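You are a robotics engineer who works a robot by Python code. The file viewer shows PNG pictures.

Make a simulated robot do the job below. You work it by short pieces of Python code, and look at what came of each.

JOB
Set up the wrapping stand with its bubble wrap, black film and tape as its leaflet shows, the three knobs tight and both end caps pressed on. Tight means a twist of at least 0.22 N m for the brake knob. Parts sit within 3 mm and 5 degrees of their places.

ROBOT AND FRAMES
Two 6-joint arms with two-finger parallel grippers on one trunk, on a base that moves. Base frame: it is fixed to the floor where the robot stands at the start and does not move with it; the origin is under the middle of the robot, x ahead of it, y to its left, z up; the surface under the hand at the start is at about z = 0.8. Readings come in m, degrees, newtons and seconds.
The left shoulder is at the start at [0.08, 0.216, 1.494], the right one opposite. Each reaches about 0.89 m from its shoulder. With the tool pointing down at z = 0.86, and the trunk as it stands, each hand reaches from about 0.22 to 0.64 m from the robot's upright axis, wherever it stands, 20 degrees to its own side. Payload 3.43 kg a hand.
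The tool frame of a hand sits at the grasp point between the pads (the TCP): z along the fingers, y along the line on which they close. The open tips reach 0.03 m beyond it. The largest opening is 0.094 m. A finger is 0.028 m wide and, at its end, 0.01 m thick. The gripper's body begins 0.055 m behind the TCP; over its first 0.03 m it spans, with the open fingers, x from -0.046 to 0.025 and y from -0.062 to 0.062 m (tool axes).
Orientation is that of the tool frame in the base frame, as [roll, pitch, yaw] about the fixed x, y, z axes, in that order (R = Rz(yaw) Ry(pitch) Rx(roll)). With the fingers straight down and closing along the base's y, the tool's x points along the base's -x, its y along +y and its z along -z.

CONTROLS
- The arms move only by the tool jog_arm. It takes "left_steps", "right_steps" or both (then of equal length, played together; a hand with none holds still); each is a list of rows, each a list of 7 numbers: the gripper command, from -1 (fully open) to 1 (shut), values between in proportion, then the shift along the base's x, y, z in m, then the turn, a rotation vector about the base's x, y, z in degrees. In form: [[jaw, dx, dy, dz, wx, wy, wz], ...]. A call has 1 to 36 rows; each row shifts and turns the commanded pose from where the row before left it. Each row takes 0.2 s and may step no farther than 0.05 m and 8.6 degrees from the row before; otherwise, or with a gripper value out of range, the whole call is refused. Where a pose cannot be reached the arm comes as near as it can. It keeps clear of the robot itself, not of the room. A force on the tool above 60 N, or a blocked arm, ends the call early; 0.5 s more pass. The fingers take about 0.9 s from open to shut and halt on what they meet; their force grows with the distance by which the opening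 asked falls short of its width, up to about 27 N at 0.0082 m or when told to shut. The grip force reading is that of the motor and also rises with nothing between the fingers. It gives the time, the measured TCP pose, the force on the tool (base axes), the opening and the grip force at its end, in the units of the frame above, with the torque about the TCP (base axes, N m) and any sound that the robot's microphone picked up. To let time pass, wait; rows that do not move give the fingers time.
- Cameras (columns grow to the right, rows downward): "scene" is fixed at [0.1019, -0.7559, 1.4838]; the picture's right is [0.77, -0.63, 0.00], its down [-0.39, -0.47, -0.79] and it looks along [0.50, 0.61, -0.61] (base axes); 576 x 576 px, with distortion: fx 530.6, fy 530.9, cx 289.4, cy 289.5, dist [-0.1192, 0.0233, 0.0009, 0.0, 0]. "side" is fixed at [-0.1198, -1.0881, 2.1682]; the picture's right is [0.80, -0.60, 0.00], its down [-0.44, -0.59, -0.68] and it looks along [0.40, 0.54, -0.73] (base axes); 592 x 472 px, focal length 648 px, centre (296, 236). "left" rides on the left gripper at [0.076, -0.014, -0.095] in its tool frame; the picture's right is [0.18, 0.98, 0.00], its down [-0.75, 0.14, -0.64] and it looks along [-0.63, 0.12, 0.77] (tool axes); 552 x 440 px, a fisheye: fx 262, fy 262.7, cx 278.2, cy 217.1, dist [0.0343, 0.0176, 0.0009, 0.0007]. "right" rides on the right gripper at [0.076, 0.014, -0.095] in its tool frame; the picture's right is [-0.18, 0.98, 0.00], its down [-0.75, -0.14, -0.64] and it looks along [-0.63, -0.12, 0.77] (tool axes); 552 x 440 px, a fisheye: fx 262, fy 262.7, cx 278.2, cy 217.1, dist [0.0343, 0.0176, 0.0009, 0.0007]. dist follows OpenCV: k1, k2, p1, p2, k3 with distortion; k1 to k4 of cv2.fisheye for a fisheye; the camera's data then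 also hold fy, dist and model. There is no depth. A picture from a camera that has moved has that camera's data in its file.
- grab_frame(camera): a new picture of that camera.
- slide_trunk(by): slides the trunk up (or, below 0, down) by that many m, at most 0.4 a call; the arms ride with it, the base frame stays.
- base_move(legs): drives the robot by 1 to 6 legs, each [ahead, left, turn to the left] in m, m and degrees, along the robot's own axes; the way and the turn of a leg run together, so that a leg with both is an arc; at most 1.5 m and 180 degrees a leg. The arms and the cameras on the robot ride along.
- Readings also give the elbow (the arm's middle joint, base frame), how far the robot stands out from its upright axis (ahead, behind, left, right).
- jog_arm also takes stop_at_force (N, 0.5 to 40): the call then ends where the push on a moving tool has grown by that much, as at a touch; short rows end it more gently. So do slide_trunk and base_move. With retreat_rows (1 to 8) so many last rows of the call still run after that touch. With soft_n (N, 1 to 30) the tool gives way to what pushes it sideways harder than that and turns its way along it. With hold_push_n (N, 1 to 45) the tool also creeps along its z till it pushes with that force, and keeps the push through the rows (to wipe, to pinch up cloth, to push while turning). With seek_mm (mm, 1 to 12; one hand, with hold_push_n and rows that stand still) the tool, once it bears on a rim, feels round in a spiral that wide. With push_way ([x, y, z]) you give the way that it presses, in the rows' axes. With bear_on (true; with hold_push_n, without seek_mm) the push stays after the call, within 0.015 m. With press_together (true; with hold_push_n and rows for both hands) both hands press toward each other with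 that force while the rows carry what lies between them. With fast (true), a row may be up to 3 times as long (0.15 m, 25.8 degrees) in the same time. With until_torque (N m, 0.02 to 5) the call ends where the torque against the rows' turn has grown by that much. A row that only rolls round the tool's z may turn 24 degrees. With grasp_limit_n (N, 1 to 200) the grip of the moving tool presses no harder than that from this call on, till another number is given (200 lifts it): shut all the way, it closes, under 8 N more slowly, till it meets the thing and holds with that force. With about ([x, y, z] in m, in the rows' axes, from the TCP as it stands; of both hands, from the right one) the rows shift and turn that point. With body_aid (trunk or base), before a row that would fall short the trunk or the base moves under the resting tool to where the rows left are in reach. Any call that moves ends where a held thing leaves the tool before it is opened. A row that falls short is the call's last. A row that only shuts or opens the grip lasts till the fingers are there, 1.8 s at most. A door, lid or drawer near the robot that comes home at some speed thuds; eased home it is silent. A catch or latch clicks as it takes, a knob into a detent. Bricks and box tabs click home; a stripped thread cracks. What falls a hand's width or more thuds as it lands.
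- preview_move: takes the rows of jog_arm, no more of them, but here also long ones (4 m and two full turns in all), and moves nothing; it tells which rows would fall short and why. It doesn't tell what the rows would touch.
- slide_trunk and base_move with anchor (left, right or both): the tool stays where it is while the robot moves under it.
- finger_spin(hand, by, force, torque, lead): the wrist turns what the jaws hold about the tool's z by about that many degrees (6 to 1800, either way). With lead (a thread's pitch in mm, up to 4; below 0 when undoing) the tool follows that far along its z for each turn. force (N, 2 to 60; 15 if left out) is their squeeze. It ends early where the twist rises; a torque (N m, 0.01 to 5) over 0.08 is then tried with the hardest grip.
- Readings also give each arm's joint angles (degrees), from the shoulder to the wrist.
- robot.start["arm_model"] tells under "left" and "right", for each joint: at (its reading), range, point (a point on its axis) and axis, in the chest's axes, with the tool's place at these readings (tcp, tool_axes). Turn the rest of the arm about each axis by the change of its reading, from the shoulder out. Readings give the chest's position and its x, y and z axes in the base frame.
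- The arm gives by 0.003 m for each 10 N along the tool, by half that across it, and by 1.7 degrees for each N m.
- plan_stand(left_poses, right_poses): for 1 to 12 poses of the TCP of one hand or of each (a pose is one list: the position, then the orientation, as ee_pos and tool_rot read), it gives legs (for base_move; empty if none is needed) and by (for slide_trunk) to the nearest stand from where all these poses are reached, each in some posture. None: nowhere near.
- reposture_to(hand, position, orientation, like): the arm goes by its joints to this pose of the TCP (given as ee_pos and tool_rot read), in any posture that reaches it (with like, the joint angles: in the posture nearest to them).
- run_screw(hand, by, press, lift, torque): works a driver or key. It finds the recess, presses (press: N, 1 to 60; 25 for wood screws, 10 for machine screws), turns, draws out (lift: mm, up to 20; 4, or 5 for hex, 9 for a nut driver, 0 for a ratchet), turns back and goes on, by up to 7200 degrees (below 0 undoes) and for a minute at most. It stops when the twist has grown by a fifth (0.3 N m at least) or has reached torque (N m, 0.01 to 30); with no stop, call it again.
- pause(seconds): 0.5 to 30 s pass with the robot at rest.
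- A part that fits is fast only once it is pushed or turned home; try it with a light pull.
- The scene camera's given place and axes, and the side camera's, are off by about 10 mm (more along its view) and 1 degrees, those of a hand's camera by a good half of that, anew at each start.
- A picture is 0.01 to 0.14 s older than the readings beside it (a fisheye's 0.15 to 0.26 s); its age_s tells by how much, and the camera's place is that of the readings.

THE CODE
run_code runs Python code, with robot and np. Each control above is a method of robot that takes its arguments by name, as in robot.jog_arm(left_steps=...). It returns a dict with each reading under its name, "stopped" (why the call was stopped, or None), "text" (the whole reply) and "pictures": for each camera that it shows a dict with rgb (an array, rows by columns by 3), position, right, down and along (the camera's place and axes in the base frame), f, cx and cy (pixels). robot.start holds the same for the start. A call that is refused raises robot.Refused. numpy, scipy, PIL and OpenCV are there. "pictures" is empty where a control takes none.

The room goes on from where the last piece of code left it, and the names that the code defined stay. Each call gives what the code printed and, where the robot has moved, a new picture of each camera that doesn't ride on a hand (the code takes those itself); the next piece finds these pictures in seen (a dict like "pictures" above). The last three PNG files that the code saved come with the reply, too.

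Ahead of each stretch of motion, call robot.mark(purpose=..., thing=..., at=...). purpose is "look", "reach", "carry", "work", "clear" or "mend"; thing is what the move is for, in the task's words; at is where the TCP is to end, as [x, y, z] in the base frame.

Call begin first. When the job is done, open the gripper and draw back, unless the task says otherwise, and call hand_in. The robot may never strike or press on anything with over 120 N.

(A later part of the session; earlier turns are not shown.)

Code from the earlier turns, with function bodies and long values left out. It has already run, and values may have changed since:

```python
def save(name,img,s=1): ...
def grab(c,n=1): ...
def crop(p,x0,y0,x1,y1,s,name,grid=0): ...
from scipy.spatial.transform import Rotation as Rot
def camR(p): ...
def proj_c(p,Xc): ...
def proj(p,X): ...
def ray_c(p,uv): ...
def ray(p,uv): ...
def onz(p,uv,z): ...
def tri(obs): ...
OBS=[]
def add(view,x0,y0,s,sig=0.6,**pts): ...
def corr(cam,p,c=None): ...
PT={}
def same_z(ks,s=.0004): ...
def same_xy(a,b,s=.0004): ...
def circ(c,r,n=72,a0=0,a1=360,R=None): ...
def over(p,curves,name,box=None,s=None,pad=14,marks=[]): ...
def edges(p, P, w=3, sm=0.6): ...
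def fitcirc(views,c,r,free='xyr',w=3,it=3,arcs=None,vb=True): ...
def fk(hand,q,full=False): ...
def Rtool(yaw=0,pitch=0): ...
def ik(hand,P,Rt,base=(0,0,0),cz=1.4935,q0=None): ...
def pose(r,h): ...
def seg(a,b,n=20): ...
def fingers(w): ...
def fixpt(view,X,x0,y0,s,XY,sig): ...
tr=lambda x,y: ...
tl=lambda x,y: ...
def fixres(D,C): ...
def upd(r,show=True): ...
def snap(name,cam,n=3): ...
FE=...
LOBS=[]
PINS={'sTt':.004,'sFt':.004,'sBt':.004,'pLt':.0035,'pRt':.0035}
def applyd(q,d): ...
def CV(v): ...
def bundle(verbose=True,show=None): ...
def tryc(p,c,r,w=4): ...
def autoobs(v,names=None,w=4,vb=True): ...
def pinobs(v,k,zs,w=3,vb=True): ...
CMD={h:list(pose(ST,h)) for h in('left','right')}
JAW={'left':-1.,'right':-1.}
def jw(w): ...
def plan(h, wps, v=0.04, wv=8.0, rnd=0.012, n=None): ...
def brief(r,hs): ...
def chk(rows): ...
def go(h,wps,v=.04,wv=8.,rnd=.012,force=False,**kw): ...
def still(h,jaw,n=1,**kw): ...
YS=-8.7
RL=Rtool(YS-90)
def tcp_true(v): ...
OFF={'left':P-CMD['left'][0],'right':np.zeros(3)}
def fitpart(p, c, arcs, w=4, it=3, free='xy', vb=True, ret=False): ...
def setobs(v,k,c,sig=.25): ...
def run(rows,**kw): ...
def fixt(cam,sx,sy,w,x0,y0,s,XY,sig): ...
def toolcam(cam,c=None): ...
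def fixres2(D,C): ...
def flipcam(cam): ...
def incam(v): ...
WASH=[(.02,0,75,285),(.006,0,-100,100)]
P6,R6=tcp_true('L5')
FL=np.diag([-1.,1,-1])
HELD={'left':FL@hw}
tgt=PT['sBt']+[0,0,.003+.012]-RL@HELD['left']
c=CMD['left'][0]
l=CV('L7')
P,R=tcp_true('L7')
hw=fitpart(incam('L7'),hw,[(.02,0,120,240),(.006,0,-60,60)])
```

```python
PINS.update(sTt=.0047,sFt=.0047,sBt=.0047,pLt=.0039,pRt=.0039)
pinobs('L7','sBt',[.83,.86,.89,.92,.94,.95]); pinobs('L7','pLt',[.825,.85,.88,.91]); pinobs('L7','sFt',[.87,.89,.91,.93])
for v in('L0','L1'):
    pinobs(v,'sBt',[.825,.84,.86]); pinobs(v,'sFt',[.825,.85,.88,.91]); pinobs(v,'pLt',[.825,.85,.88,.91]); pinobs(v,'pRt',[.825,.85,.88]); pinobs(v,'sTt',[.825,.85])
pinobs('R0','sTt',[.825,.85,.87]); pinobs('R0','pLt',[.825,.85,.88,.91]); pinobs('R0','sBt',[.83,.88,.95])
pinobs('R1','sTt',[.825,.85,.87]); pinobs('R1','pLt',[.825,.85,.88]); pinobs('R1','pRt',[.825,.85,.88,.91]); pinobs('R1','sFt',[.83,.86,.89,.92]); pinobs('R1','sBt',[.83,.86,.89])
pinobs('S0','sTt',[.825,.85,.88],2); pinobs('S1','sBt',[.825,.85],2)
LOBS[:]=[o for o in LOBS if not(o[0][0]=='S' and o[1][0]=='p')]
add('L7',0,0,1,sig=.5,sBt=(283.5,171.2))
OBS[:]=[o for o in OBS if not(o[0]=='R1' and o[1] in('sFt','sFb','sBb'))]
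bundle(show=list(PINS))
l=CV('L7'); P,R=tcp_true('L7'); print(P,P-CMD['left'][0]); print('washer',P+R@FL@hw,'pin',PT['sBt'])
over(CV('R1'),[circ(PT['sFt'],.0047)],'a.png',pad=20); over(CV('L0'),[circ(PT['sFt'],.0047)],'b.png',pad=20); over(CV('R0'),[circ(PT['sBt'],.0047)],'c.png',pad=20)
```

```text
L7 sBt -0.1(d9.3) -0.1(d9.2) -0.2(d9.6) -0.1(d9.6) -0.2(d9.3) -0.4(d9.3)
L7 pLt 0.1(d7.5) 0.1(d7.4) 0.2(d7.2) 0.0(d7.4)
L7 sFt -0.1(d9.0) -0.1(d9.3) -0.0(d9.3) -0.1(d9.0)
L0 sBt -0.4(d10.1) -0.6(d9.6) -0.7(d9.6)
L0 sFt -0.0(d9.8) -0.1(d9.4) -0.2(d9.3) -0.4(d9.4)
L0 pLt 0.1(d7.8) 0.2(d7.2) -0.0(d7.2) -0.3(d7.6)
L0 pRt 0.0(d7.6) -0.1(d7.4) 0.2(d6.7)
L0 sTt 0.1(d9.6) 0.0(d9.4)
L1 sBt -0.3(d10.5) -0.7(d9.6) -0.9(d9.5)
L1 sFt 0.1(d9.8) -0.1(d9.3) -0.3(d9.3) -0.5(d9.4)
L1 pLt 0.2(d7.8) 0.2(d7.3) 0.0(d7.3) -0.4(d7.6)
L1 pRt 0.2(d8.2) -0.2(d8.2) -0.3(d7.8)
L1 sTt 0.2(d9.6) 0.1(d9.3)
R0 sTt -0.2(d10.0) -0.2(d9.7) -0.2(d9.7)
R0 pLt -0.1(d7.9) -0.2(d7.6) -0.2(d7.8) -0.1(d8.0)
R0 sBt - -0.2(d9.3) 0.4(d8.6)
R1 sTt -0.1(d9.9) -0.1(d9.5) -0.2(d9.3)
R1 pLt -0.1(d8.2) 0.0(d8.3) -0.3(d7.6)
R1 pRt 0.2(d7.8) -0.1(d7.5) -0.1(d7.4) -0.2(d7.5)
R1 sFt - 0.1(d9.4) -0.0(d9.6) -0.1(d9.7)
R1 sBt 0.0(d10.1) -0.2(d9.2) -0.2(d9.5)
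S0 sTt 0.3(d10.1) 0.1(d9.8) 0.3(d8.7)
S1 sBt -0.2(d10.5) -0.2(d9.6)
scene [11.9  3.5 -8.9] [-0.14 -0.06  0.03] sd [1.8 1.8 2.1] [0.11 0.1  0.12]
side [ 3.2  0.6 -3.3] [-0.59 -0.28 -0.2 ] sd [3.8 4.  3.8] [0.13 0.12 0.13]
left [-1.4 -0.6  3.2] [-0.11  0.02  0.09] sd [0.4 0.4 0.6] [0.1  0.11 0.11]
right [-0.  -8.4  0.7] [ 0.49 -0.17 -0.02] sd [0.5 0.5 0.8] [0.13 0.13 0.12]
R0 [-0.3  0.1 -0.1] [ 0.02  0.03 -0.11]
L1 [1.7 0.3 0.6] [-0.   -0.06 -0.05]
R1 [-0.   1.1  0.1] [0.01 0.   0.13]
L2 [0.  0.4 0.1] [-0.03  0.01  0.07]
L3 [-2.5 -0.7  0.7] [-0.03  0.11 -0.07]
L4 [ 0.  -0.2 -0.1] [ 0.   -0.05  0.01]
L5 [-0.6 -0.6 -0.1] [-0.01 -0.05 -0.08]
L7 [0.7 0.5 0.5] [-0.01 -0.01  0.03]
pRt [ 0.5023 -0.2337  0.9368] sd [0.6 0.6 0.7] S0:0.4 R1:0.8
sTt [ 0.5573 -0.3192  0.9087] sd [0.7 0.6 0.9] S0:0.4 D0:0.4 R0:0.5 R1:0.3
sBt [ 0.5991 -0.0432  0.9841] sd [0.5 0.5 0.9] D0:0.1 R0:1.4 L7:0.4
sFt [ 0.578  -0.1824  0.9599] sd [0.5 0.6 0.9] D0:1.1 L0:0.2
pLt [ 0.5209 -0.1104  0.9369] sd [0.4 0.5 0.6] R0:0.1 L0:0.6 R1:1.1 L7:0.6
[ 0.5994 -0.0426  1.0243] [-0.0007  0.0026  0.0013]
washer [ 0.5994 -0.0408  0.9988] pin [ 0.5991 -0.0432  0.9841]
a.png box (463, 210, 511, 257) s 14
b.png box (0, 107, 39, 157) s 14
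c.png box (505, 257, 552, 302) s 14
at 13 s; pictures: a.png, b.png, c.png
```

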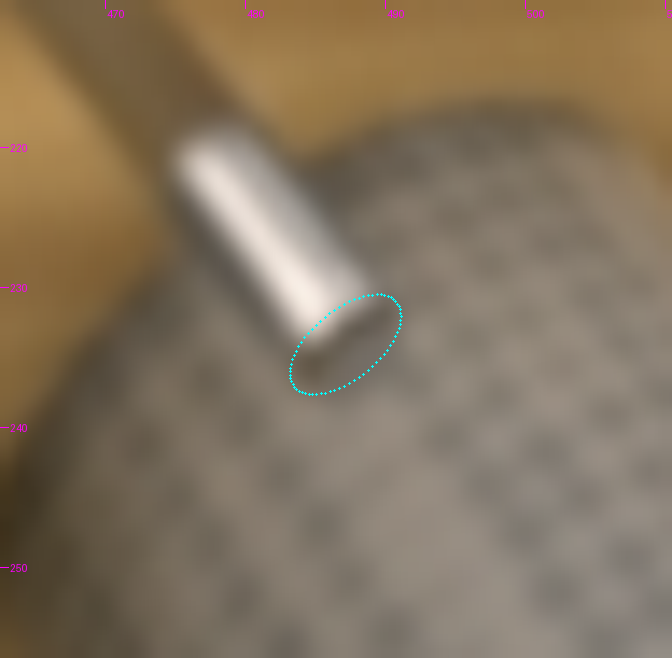

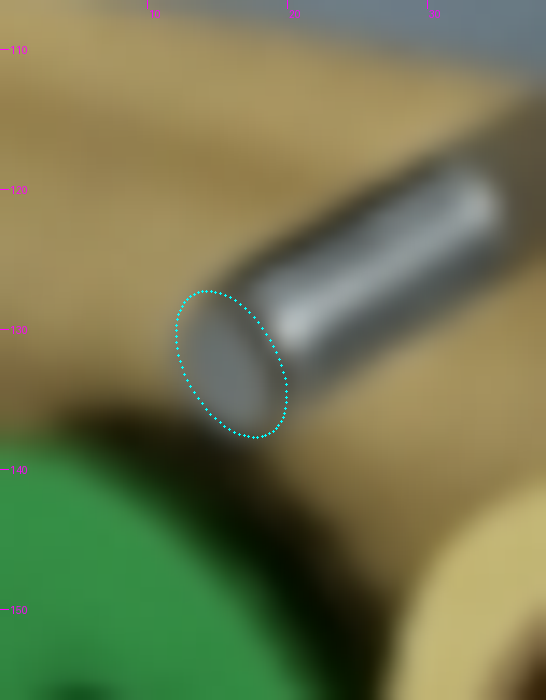

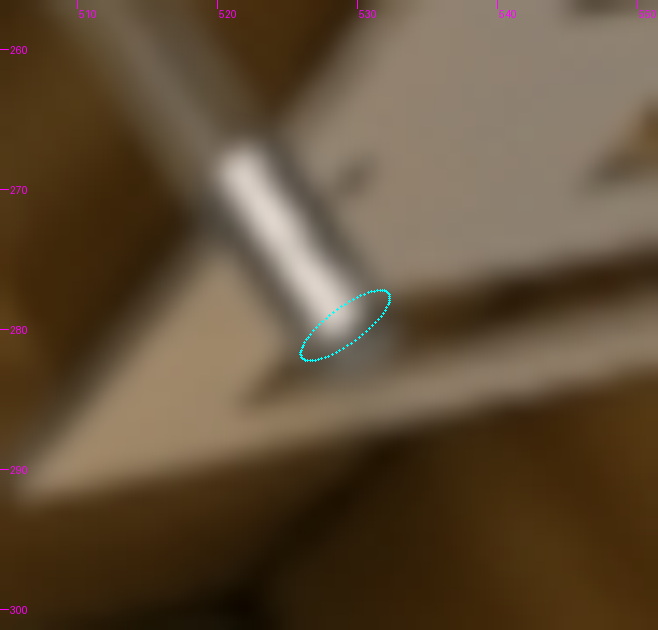

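```python
add('R0',0,0,1,sig=.7,sBt=(530.6,281.7)); bundle(show=['sBt'])
P,R=tcp_true('L7'); e=PT['sBt']-(P+R@FL@hw); print(e)
OFF['left']=P-CMD['left'][0]
c=CMD['left'][0]; j=JAW['left']
def down(h,dz,step=.004,dxy=(0,0),**kw):
    n=int(np.ceil(abs(dz)/step)); rows=np.zeros((n,7)); rows[:,0]=JAW[h]; rows[:,3]=-dz/n; rows[0,1:3]=dxy
    return run({h:rows},**kw)
rows=[[j,e[0],e[1],-.004,0,0,0]]+[[j,0,0,-.003,0,0,0]]*6
r=run({'left':rows},stop_at_force=3)
if not r['stopped']:
    zt=PT['sBt'][2]-.055+.004
    r=down('left',CMD['left'][0][2]+OFF['left'][2]-zt,.005,stop_at_force=4)
l=snap('L8','left'); crop(l,190,80,380,290,5,'a.png',10)
```

```text
scene [12.1  3.4 -8.6] [-0.14 -0.07  0.03] sd [1.8 1.8 2.1] [0.11 0.1  0.11]
side [ 3.4  0.6 -3.1] [-0.59 -0.29 -0.2 ] sd [3.8 4.  3.8] [0.13 0.12 0.13]
left [-1.4 -0.4  3.2] [-0.06  0.02  0.09] sd [0.4 0.4 0.6] [0.1  0.11 0.11]
right [ 0.  -8.4  0.8] [ 0.5  -0.16 -0.03] sd [0.5 0.5 0.8] [0.13 0.13 0.12]
R0 [-0.3  0.2 -0.1] [ 0.02  0.03 -0.11]
L1 [1.7 0.3 0.6] [ 0.   -0.07 -0.04]
R1 [-0.   1.1  0.1] [0.01 0.   0.13]
L2 [-0.   0.4  0.1] [-0.03  0.02  0.07]
L3 [-2.5 -0.6  0.7] [-0.03  0.11 -0.07]
L4 [-0.  -0.1 -0.1] [ 0.01 -0.05  0.01]
L5 [-0.6 -0.6 -0.1] [-0.   -0.04 -0.07]
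L7 [0.7 0.1 0.8] [ 0.01 -0.02  0.01]
sBt [ 0.5991 -0.0431  0.9856] sd [0.5 0.5 0.8] D0:0.4 L7:0.2 R0:0.4
[-0.0003 -0.002  -0.0134]
left pos [ 0.5991 -0.0447  1.002 ] -cmd [-0.7  2.5  1. ] rot [0.11 0.08 0.4 ] F [0.0, 1.7, -0.2] T [0.03, 0.01, 0.0] w 0.0383 ff 13.2
t 15.3 chest [0.0684, -0.0017, 1.4934] stopped None | left joints allow a turn about the tool's z of: [100.0, -240.0]
left pos [ 0.5982 -0.0464  0.9965] -cmd [-1.6  0.8  1.5] rot [0.13 0.18 0.4 ] F [-0.2, 2.0, 2.2] T [0.02, 0.01, -0.01] w 0.0383 ff 13.7
t 16.4 chest [0.068, -0.002, 1.4933] stopped stopped in row 3 (left hand): the force on the tool changed by as much as was asked; the commanded pose now lies on the row's line, as far along as the tool got | left joints allow a turn about the tool's z of: [100.0, -240.0] / stopped in row 3 (left hand): the force on the tool changed by as much as was asked; the commanded pose now lies on the row's line, as far along as the tool got
L8 cam in tool [ 77.  -15.8 -94.4] rot [-0.09 -0.02  0.07]
at 16 s; pictures: scene, side, a.png
```

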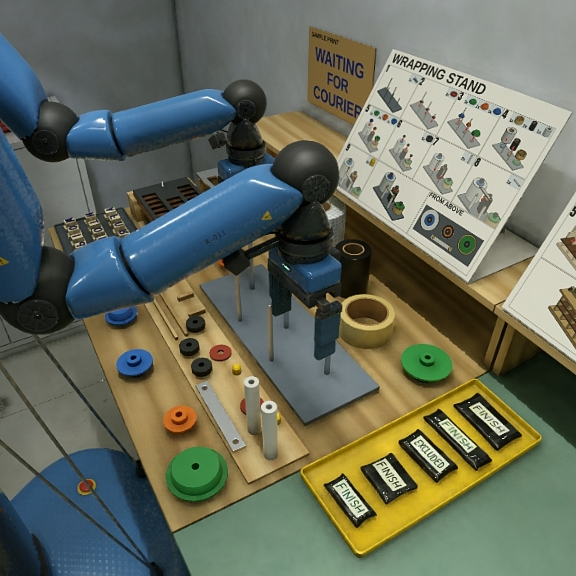

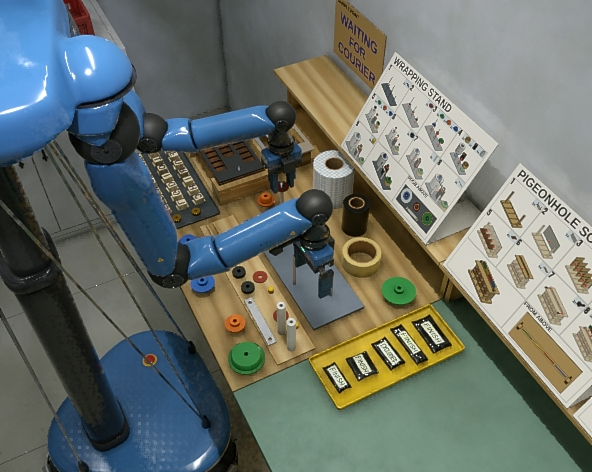

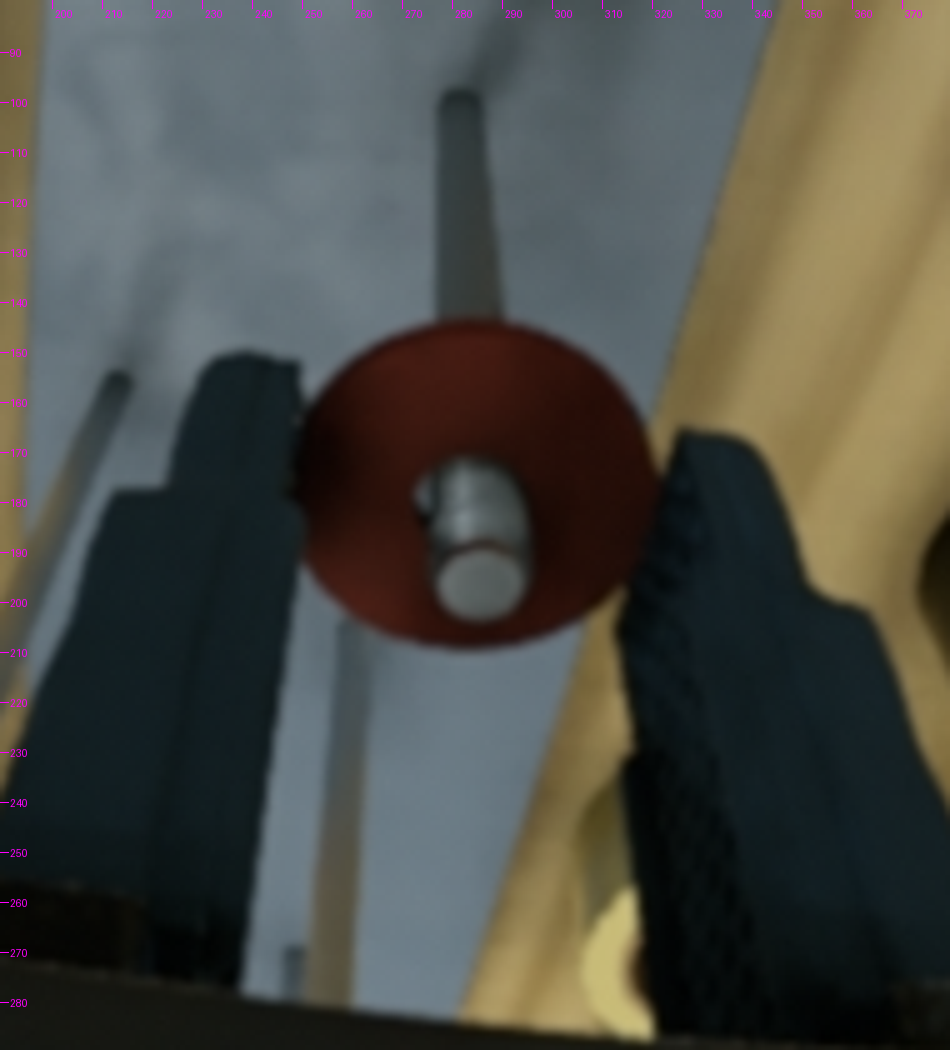

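```python
autoobs('L8',['kA','kB','kC','blueLo','blueUp','orUp','barL','orLo'])
for k in('w2','w3'): setobs('L8',k,fitpart(CV('L8'),PT[k],WASH,w=3))
pinobs('L8','sBt',[.83,.86,.89,.92]); pinobs('L8','pLt',[.825,.85,.88,.91]); pinobs('L8','sFt',[.87,.89,.91])
c,rr=fitcirc([CV('L8')],onz(CV('L8'),[286,196.3],PT['sBt'][2]),.0043,'xyr',w=1.5); setobs('L8','sBt',c)
bundle(show=list(PINS))
P,R=tcp_true('L8'); print(P,P-CMD['left'][0]); hw=fitpart(incam('L8'),hw,[(.02,0,120,240)]); W=P+R@FL@hw; print('washer',W,'pin',PT['sBt'])
over(CV('L8'),[circ(PT['sBt'],.0043),circ(np.r_[PT['sBt'][:2],W[2]],.0048),circ(W,.006),circ(W,.02)],'a.png')
```

```text
L8 kA[0.6 1.2] kB[0.6 1.3] kC[0.4 1.5] blueLo[0.8 0.6] blueUp[1.1 1.3] orUp[0.8 1.8]
c [ 0.4445 -0.1556  0.8095] med 0.11 n 102
c [ 0.4167 -0.2914  0.8095] med 0.27 n 66
L8 sBt -0.2(d9.9) -0.2(d9.8) -0.1(d9.8) 0.0(d9.6)
L8 pLt -0.3(d7.5) -0.4(d7.2) -0.3(d7.4) -0.4(d7.5)
L8 sFt -0.2(d9.3) -0.2(d9.3) -0.2(d8.9)
c [ 0.599  -0.0428  0.9856] d 8.2 med 0.10 n 72
scene [12.   3.5 -8.3] [-0.14 -0.07  0.01] sd [1.7 1.8 2. ] [0.11 0.1  0.11]
side [ 3.3  0.6 -2.7] [-0.59 -0.28 -0.22] sd [3.7 3.9 3.7] [0.13 0.12 0.13]
left [-1.5 -0.4  3.2] [-0.07  0.05  0.09] sd [0.4 0.4 0.6] [0.09 0.1  0.1 ]
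right [ 0.  -8.4  0.8] [ 0.49 -0.16 -0.03] sd [0.5 0.5 0.8] [0.12 0.13 0.11]
L1 [1.7 0.3 0.6] [-0.   -0.07 -0.05]
R1 [-0.   1.2  0.1] [ 0.01 -0.    0.13]
L2 [0.  0.4 0. ] [-0.03  0.01  0.07]
L3 [-2.5 -0.6  0.6] [-0.03  0.11 -0.07]
L4 [-0.  -0.1 -0.2] [ 0.01 -0.05  0.01]
L5 [-0.6 -0.6 -0.2] [-0.   -0.04 -0.07]
L7 [0.7 0.1 0.7] [ 0.05 -0.03 -0.02]
L8 [ 0.  -0.1  0.5] [-0.05  0.02  0.05]
pRt [ 0.5024 -0.2336  0.9368] sd [0.6 0.6 0.7] S0:0.4 R1:0.8
sTt [ 0.5573 -0.319   0.9086] sd [0.7 0.6 0.9] S0:0.4 D0:0.4 R0:0.5 R1:0.3
sBt [ 0.599  -0.0431  0.9859] sd [0.4 0.5 0.7] D0:0.5 L7:0.4 R0:0.2 L8:0.1
sFt [ 0.578  -0.1822  0.9599] sd [0.5 0.6 0.9] D0:1.1 L0:0.2
pLt [ 0.5209 -0.1103  0.9369] sd [0.4 0.5 0.6] R0:0.1 L0:0.5 R1:1.1 L7:0.5
[ 0.5986 -0.0453  0.9957] [-0.0012  0.0019  0.0006]
c [-0.0019 -0.0003 -0.0254] med 0.09 n 30
washer [ 0.5985 -0.0434  0.9702] pin [ 0.599  -0.0431  0.9859]
a.png box (232, 131, 335, 223) s 11
at 16 s; pictures: a.png
```

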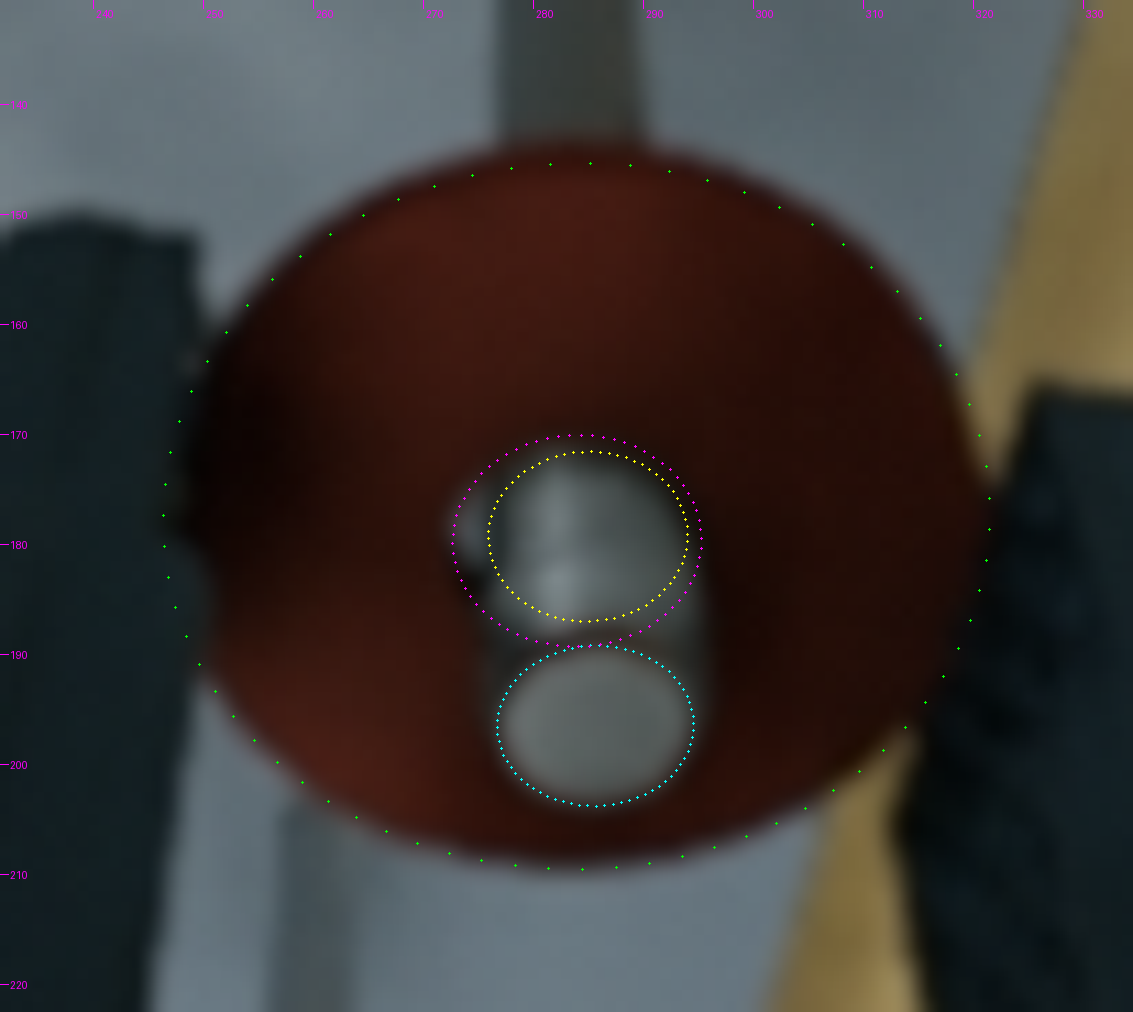

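```python
OFF['left']=P-CMD['left'][0]
zt=PT['sBt'][2]-.055+.004
r=down('left',P[2]-zt,.005,dxy=(.0005,.0009),stop_at_force=5)
l=snap('L9','left'); crop(l,190,80,380,330,5,'a.png',10)
```

```text
left pos [ 0.5987 -0.0459  0.9959] -cmd [-1.6  0.4  0.6] rot [0.13 0.18 0.4 ] F [-0.5, 1.1, -0.1] T [-0.03, 0.02, 0.0] w 0.0382 ff 13.2
t 17.4 chest [0.0693, -0.0019, 1.4942] stopped stopped in row 2 (left hand): the force on the tool changed by as much as was asked; the commanded pose now lies on the row's line, as far along as the tool got | left joints allow a turn about the tool's z of: [100.0, -240.0] / stopped in row 2 (left hand): the force on the tool changed by as much as was asked; the commanded pose now lies on the row's line, as far along as the tool got
L9 cam in tool [ 76.7 -14.6 -94.2] rot [-0.17 -0.19  0.04]
at 17 s; pictures: scene, side, a.png
```

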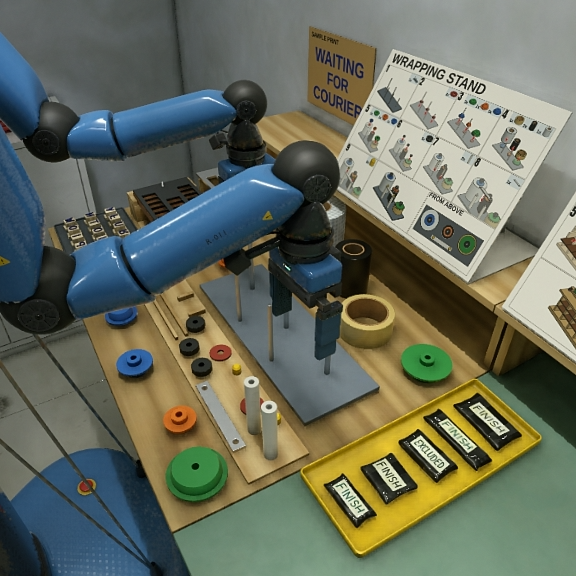

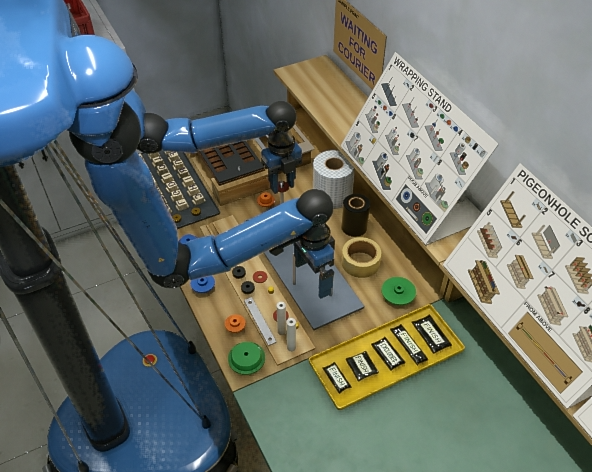

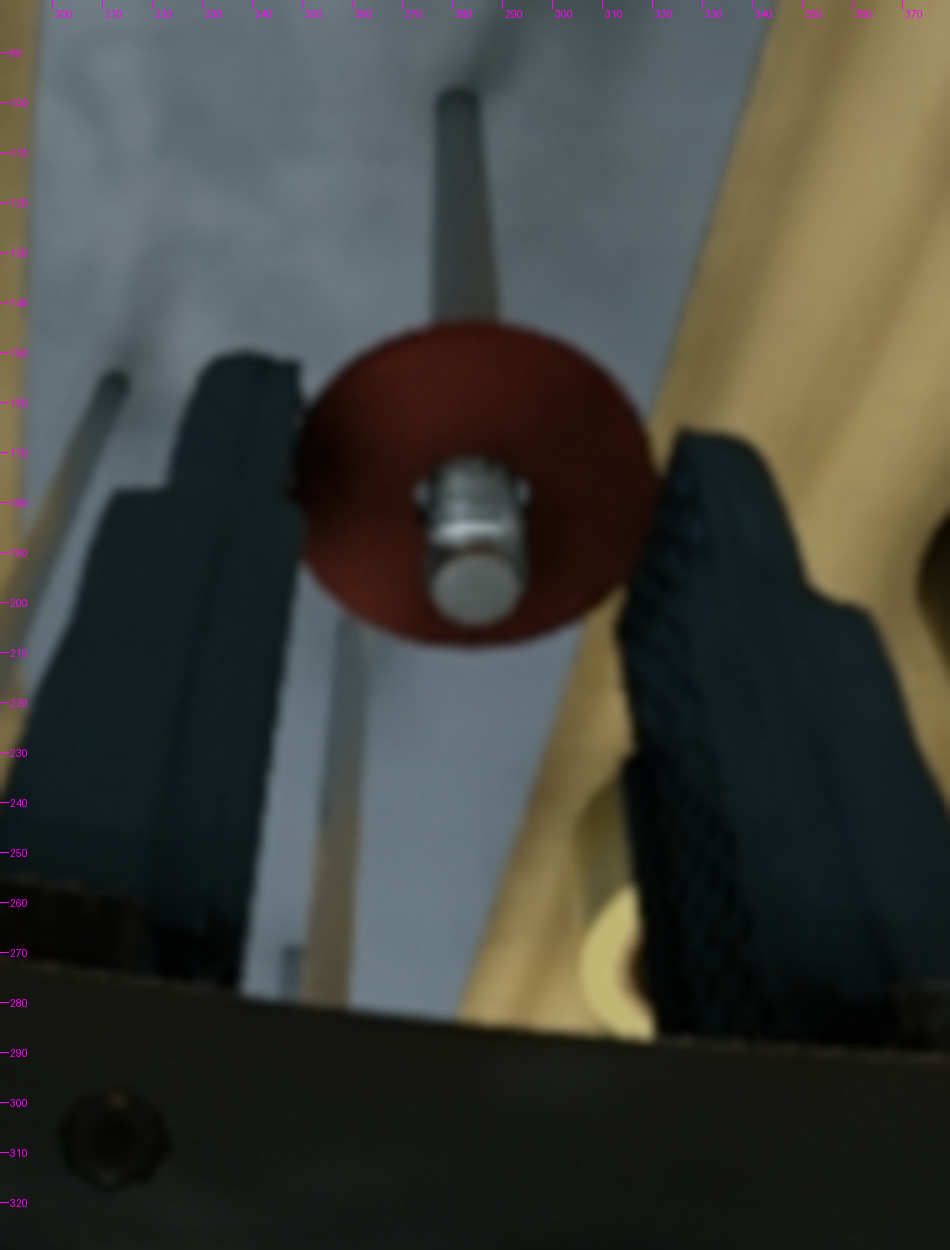

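```python
j=JAW['left']
n=12; dz=(0.9955-zt)
rows=[[j,0,.0011,0,0,0,0]]+[[j,0,0,-dz/n,0,0,0]]*n
r=run({'left':rows},stop_at_force=5)
l=snap('L10','left'); crop(l,190,80,380,330,5,'a.png',10)
```

```text
left pos [ 0.5993 -0.044   0.9366] -cmd [-1.   1.2  1.9] rot [-0.08  0.11  0.3 ] F [-0.5, -1.7, 0.9] T [-0.08, 0.04, -0.01] w 0.0381 ff 13.6
t 20.4 chest [0.0702, -0.002, 1.4938] stopped None | left joints allow a turn about the tool's z of: [100.0, -240.0]
L10 cam in tool [ 75.8 -14.7 -94.8] rot [ 0.08 -0.05 -0.12]
at 20 s; pictures: scene, side, a.png
```

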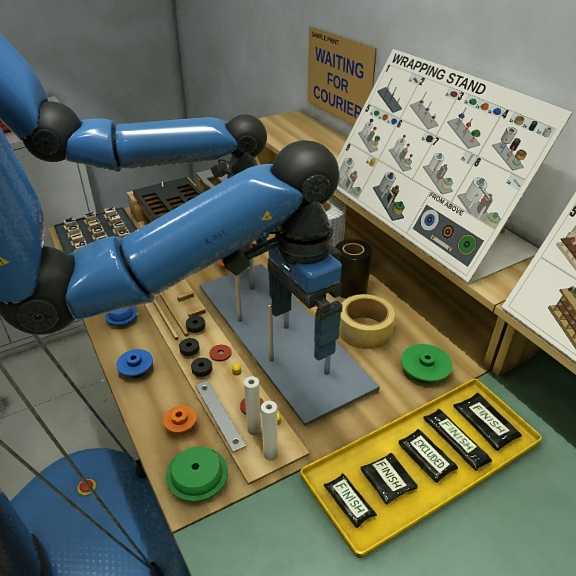

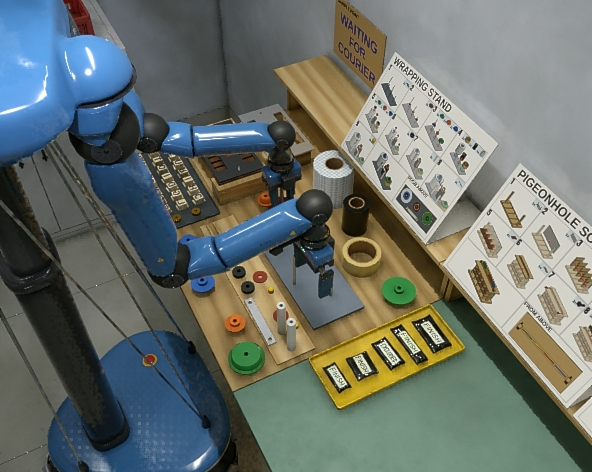

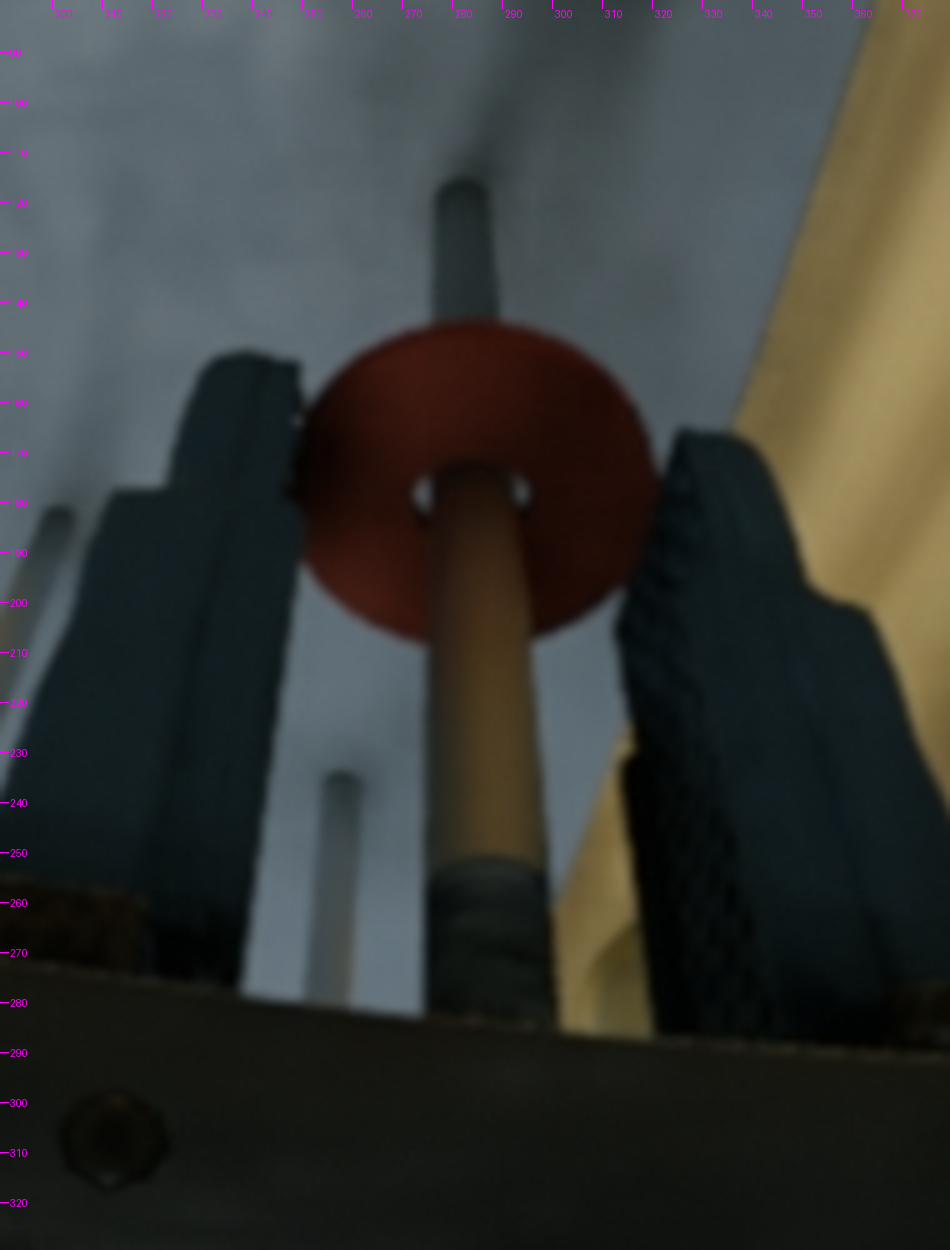

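```python
robot.mark(purpose='clear',thing='washer',at=[.6,-.044,1.04])
r=run({'left':[[jw(.046),0,-.0005,0,0,0,0],[jw(.052),0,0,0,0,0,0],[jw(.052),0,0,0,0,0,0]]})
l=snap('L11','left'); save('a.png',l['rgb'],2)
```

```text
left pos [ 0.5991 -0.0443  0.9367] -cmd [-1.2  1.4  2. ] rot [ 0.3  -0.05  0.  ] F [-0.2, 0.1, 0.3] T [0.02, 0.05, 0.0] w 0.0521 ff 0.0
t 21.8 chest [0.0701, -0.0018, 1.4938] stopped None | left joints allow a turn about the tool's z of: [100.0, -240.0] / heard: thud
L11 cam in tool [ 75.5 -16.8 -93.9] rot [-0.15 -0.01  0.14]
at 22 s; pictures: scene, side, a.png
```

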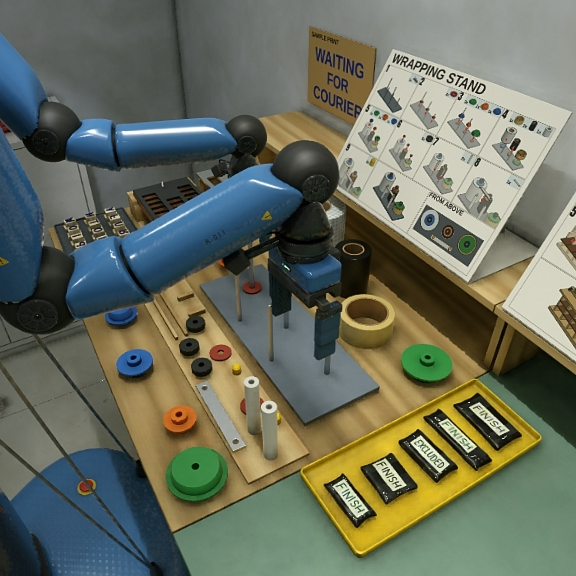

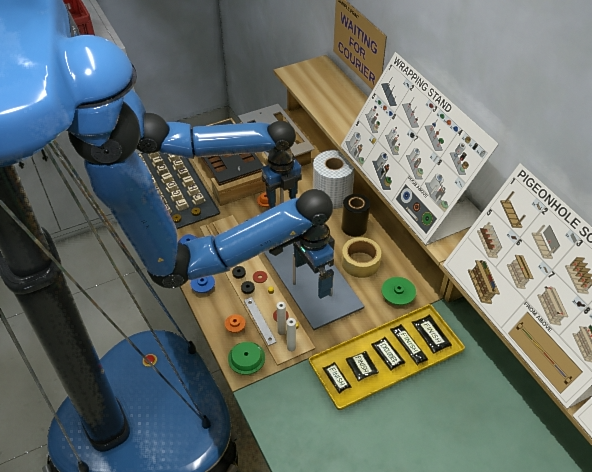

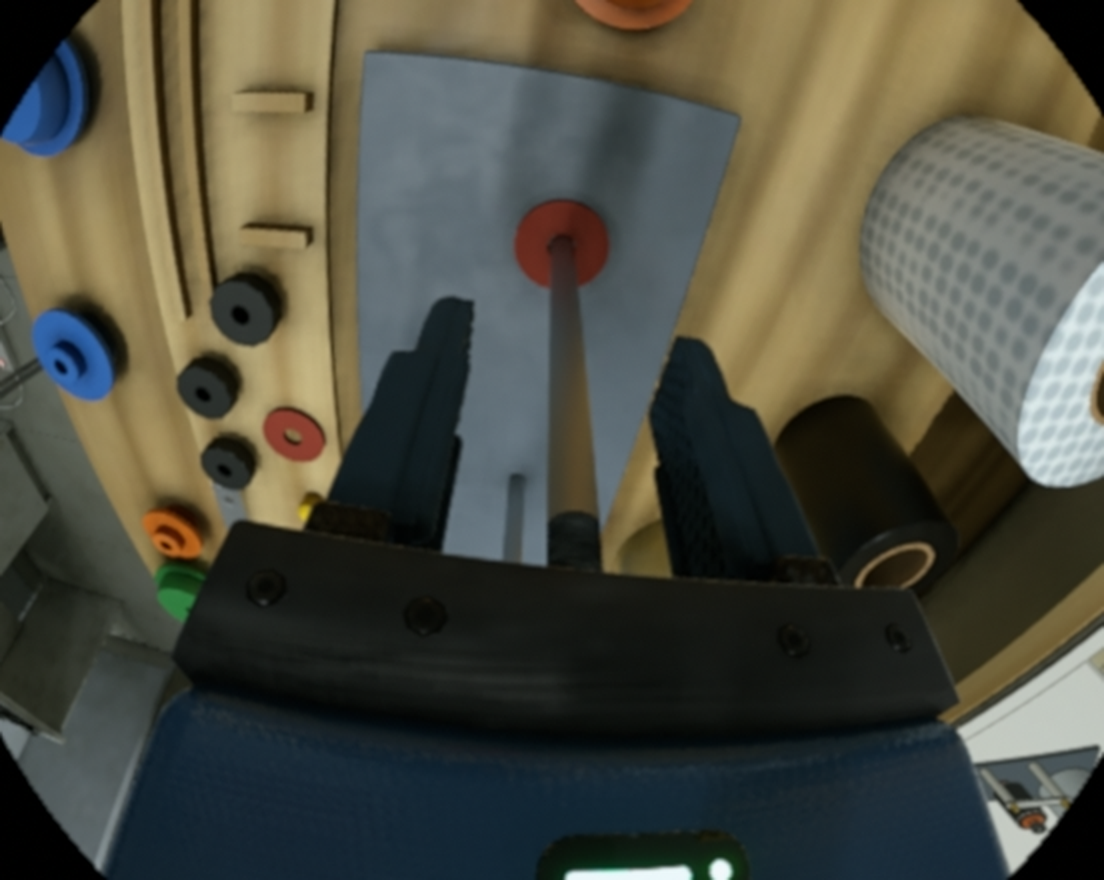

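```python
def go2(wl,wr,v=.04,rnd=.012,**kw):
    a=plan('left',wl,v,8.,rnd); b=plan('right',wr,v,8.,rnd); n=max(len(a),len(b))
    a=plan('left',wl,v,8.,rnd,n); b=plan('right',wr,v,8.,rnd,n); assert len(a)==len(b)
    t=chk({'left':a,'right':b})
    if 'fall short' in t: print('NOT RUN:',t); return None
    for i in range(0,n,36):
        r=run({'left':a[i:i+36],'right':b[i:i+36]},**kw)
        if r['stopped']: break
    return r
autoobs('L11',['kA','kB','kC','blueUp','orUp']); setobs('L11','w2',fitpart(CV('L11'),PT['w2'],WASH,w=3))
pinobs('L11','sBt',[.85,.87,.89,.92,.94,.955]); pinobs('L11','sFt',[.825,.84,.86]); add('L11',0,0,2,sig=.7,plNL=(366,52),plFL=(740,117))
bundle(show=list(PINS))
print('washer on plate',fitpart(CV('L11'),np.r_[PT['sBt'][:2],.816],[(.02,0,60,160),(.02,0,200,300)],free='xyz'), PT['sBb'])
P,R=tcp_true('L11'); OFF['left']=P-CMD['left'][0]; print(OFF)
Pq,Rq=tcp_true('R1'); OFF['right']=Pq-CMD['right'][0]; print(OFF, np.degrees(Rot.from_matrix(Rq@CMD['right'][1].T).as_rotvec()))
R0Y=Rtool(YS)
robot.mark(purpose='reach',thing='second washer',at=[.444,-.157,.836])
c=CMD['left'][0]
go2([(c+[0,0,.105],RL),([.52,.02,1.03],RL,jw(.056)),(np.r_[PT['blueLo'][:2],.89]-OFF['left'],RL,jw(.062))],
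    [([.452,-.24,1.0],R0Y,jw(.06)),([.444,-.157,.93],R0Y,jw(.052)),(np.r_[PT['w2'][:2],.86]-OFF['right'],R0Y,jw(.052))])
r_=snap('R2','right'); l=snap('L12','left'); save('a.png',r_['rgb'],2); save('b.png',l['rgb'],2)
```

```text
L11 kA[-0.3  0.1] kB[0.1 0.4] kC[0.  0.6] blueUp[0.9 0.2] orUp[0.8 1. ]
c [ 0.4436 -0.1565  0.8094] med 0.22 n 101
L11 sBt -1.4(d9.6) -1.7(d9.7) -1.9(d9.7) -2.3(d9.6) -2.6(d9.7) -2.9(d9.8)
L11 sFt -1.2(d9.2) -1.0(d9.6) -1.1(d9.6)
scene [11.9  3.8 -8.1] [-0.13 -0.07  0.  ] sd [1.7 1.8 2. ] [0.11 0.1  0.11]
side [ 3.1  1.1 -2.2] [-0.57 -0.28 -0.22] sd [3.7 3.9 3.7] [0.13 0.12 0.13]
left [-1.4 -0.4  3.1] [-0.08  0.04  0.08] sd [0.4 0.4 0.6] [0.09 0.09 0.1 ]
right [ 0.1 -8.5  0.8] [ 0.48 -0.16 -0.03] sd [0.5 0.5 0.8] [0.12 0.13 0.11]
R1 [-0.1  1.3  0. ] [0.02 0.   0.13]
L2 [-0.1  0.3 -0. ] [-0.03  0.02  0.07]
L3 [-2.6 -0.7  0.5] [-0.03  0.11 -0.07]
L4 [-0.1 -0.2 -0.3] [ 0.01 -0.05  0.01]
L5 [-0.7 -0.6 -0.3] [-0.   -0.04 -0.07]
L7 [ 0.5 -0.   0.6] [ 0.04 -0.04 -0.01]
L8 [-0.2 -0.2  0.3] [-0.05  0.01  0.06]
L11 [0.9 0.4 0.8] [0.   0.02 0.02]
pRt [ 0.5022 -0.2336  0.9368] sd [0.5 0.6 0.7] S0:0.4 R1:0.8
sTt [ 0.5572 -0.319   0.9087] sd [0.7 0.6 0.9] S0:0.4 D0:0.4 R0:0.5 R1:0.3
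sBt [ 0.5989 -0.0431  0.9859] sd [0.4 0.4 0.7] D0:0.5 L7:0.4 R0:0.2 L8:0.1
sFt [ 0.5778 -0.1822  0.96  ] sd [0.5 0.5 0.9] D0:1.1 L0:0.2
pLt [ 0.5208 -0.1103  0.9369] sd [0.4 0.4 0.6] R0:0.1 L0:0.5 R1:1.1 L7:0.5
c [ 0.5985 -0.0438  0.8148] med 0.10 n 50
washer on plate [ 0.5985 -0.0438  0.8148] [ 0.5989 -0.0429  0.8125]
{'left': array([-0.0012,  0.0017,  0.0009]), 'right': array([0., 0., 0.])}
{'left': array([-0.0012,  0.0017,  0.0009]), 'right': array([-0.0017,  0.0009,  0.0007])} [0.0236 0.0057 0.0742]
left pos [0.3468 0.0565 0.8915] -cmd [-2.4  3.5  2.4] rot [0.43 0.14 0.3 ] F [0.1, 0.0, -0.1] T [-0.03, 0.03, 0.0] w 0.0623 ff 0.2
right pos [ 0.4452 -0.1566  0.8579] -cmd [-0.7  1.1 -1.4] rot [ 0.03  0.2  -0.  ] F [0.3, 0.3, 0.8] T [0.0, 0.03, 0.0] w 0.0521 ff 0.0
t 24.9 chest [0.0702, -0.002, 1.4938] stopped None | left joints allow a turn about the tool's z of: [110.0, -230.0] / right joints allow a turn about the tool's z of: [150.0, -190.0]
R2 cam in tool [ 76.9  14.8 -94.1] rot [0.05 0.04 0.09]
L12 cam in tool [ 75.8 -15.1 -95.2] rot [-0.03 -0.   -0.07]
at 25 s; pictures: scene, side, a.png, b.png
```

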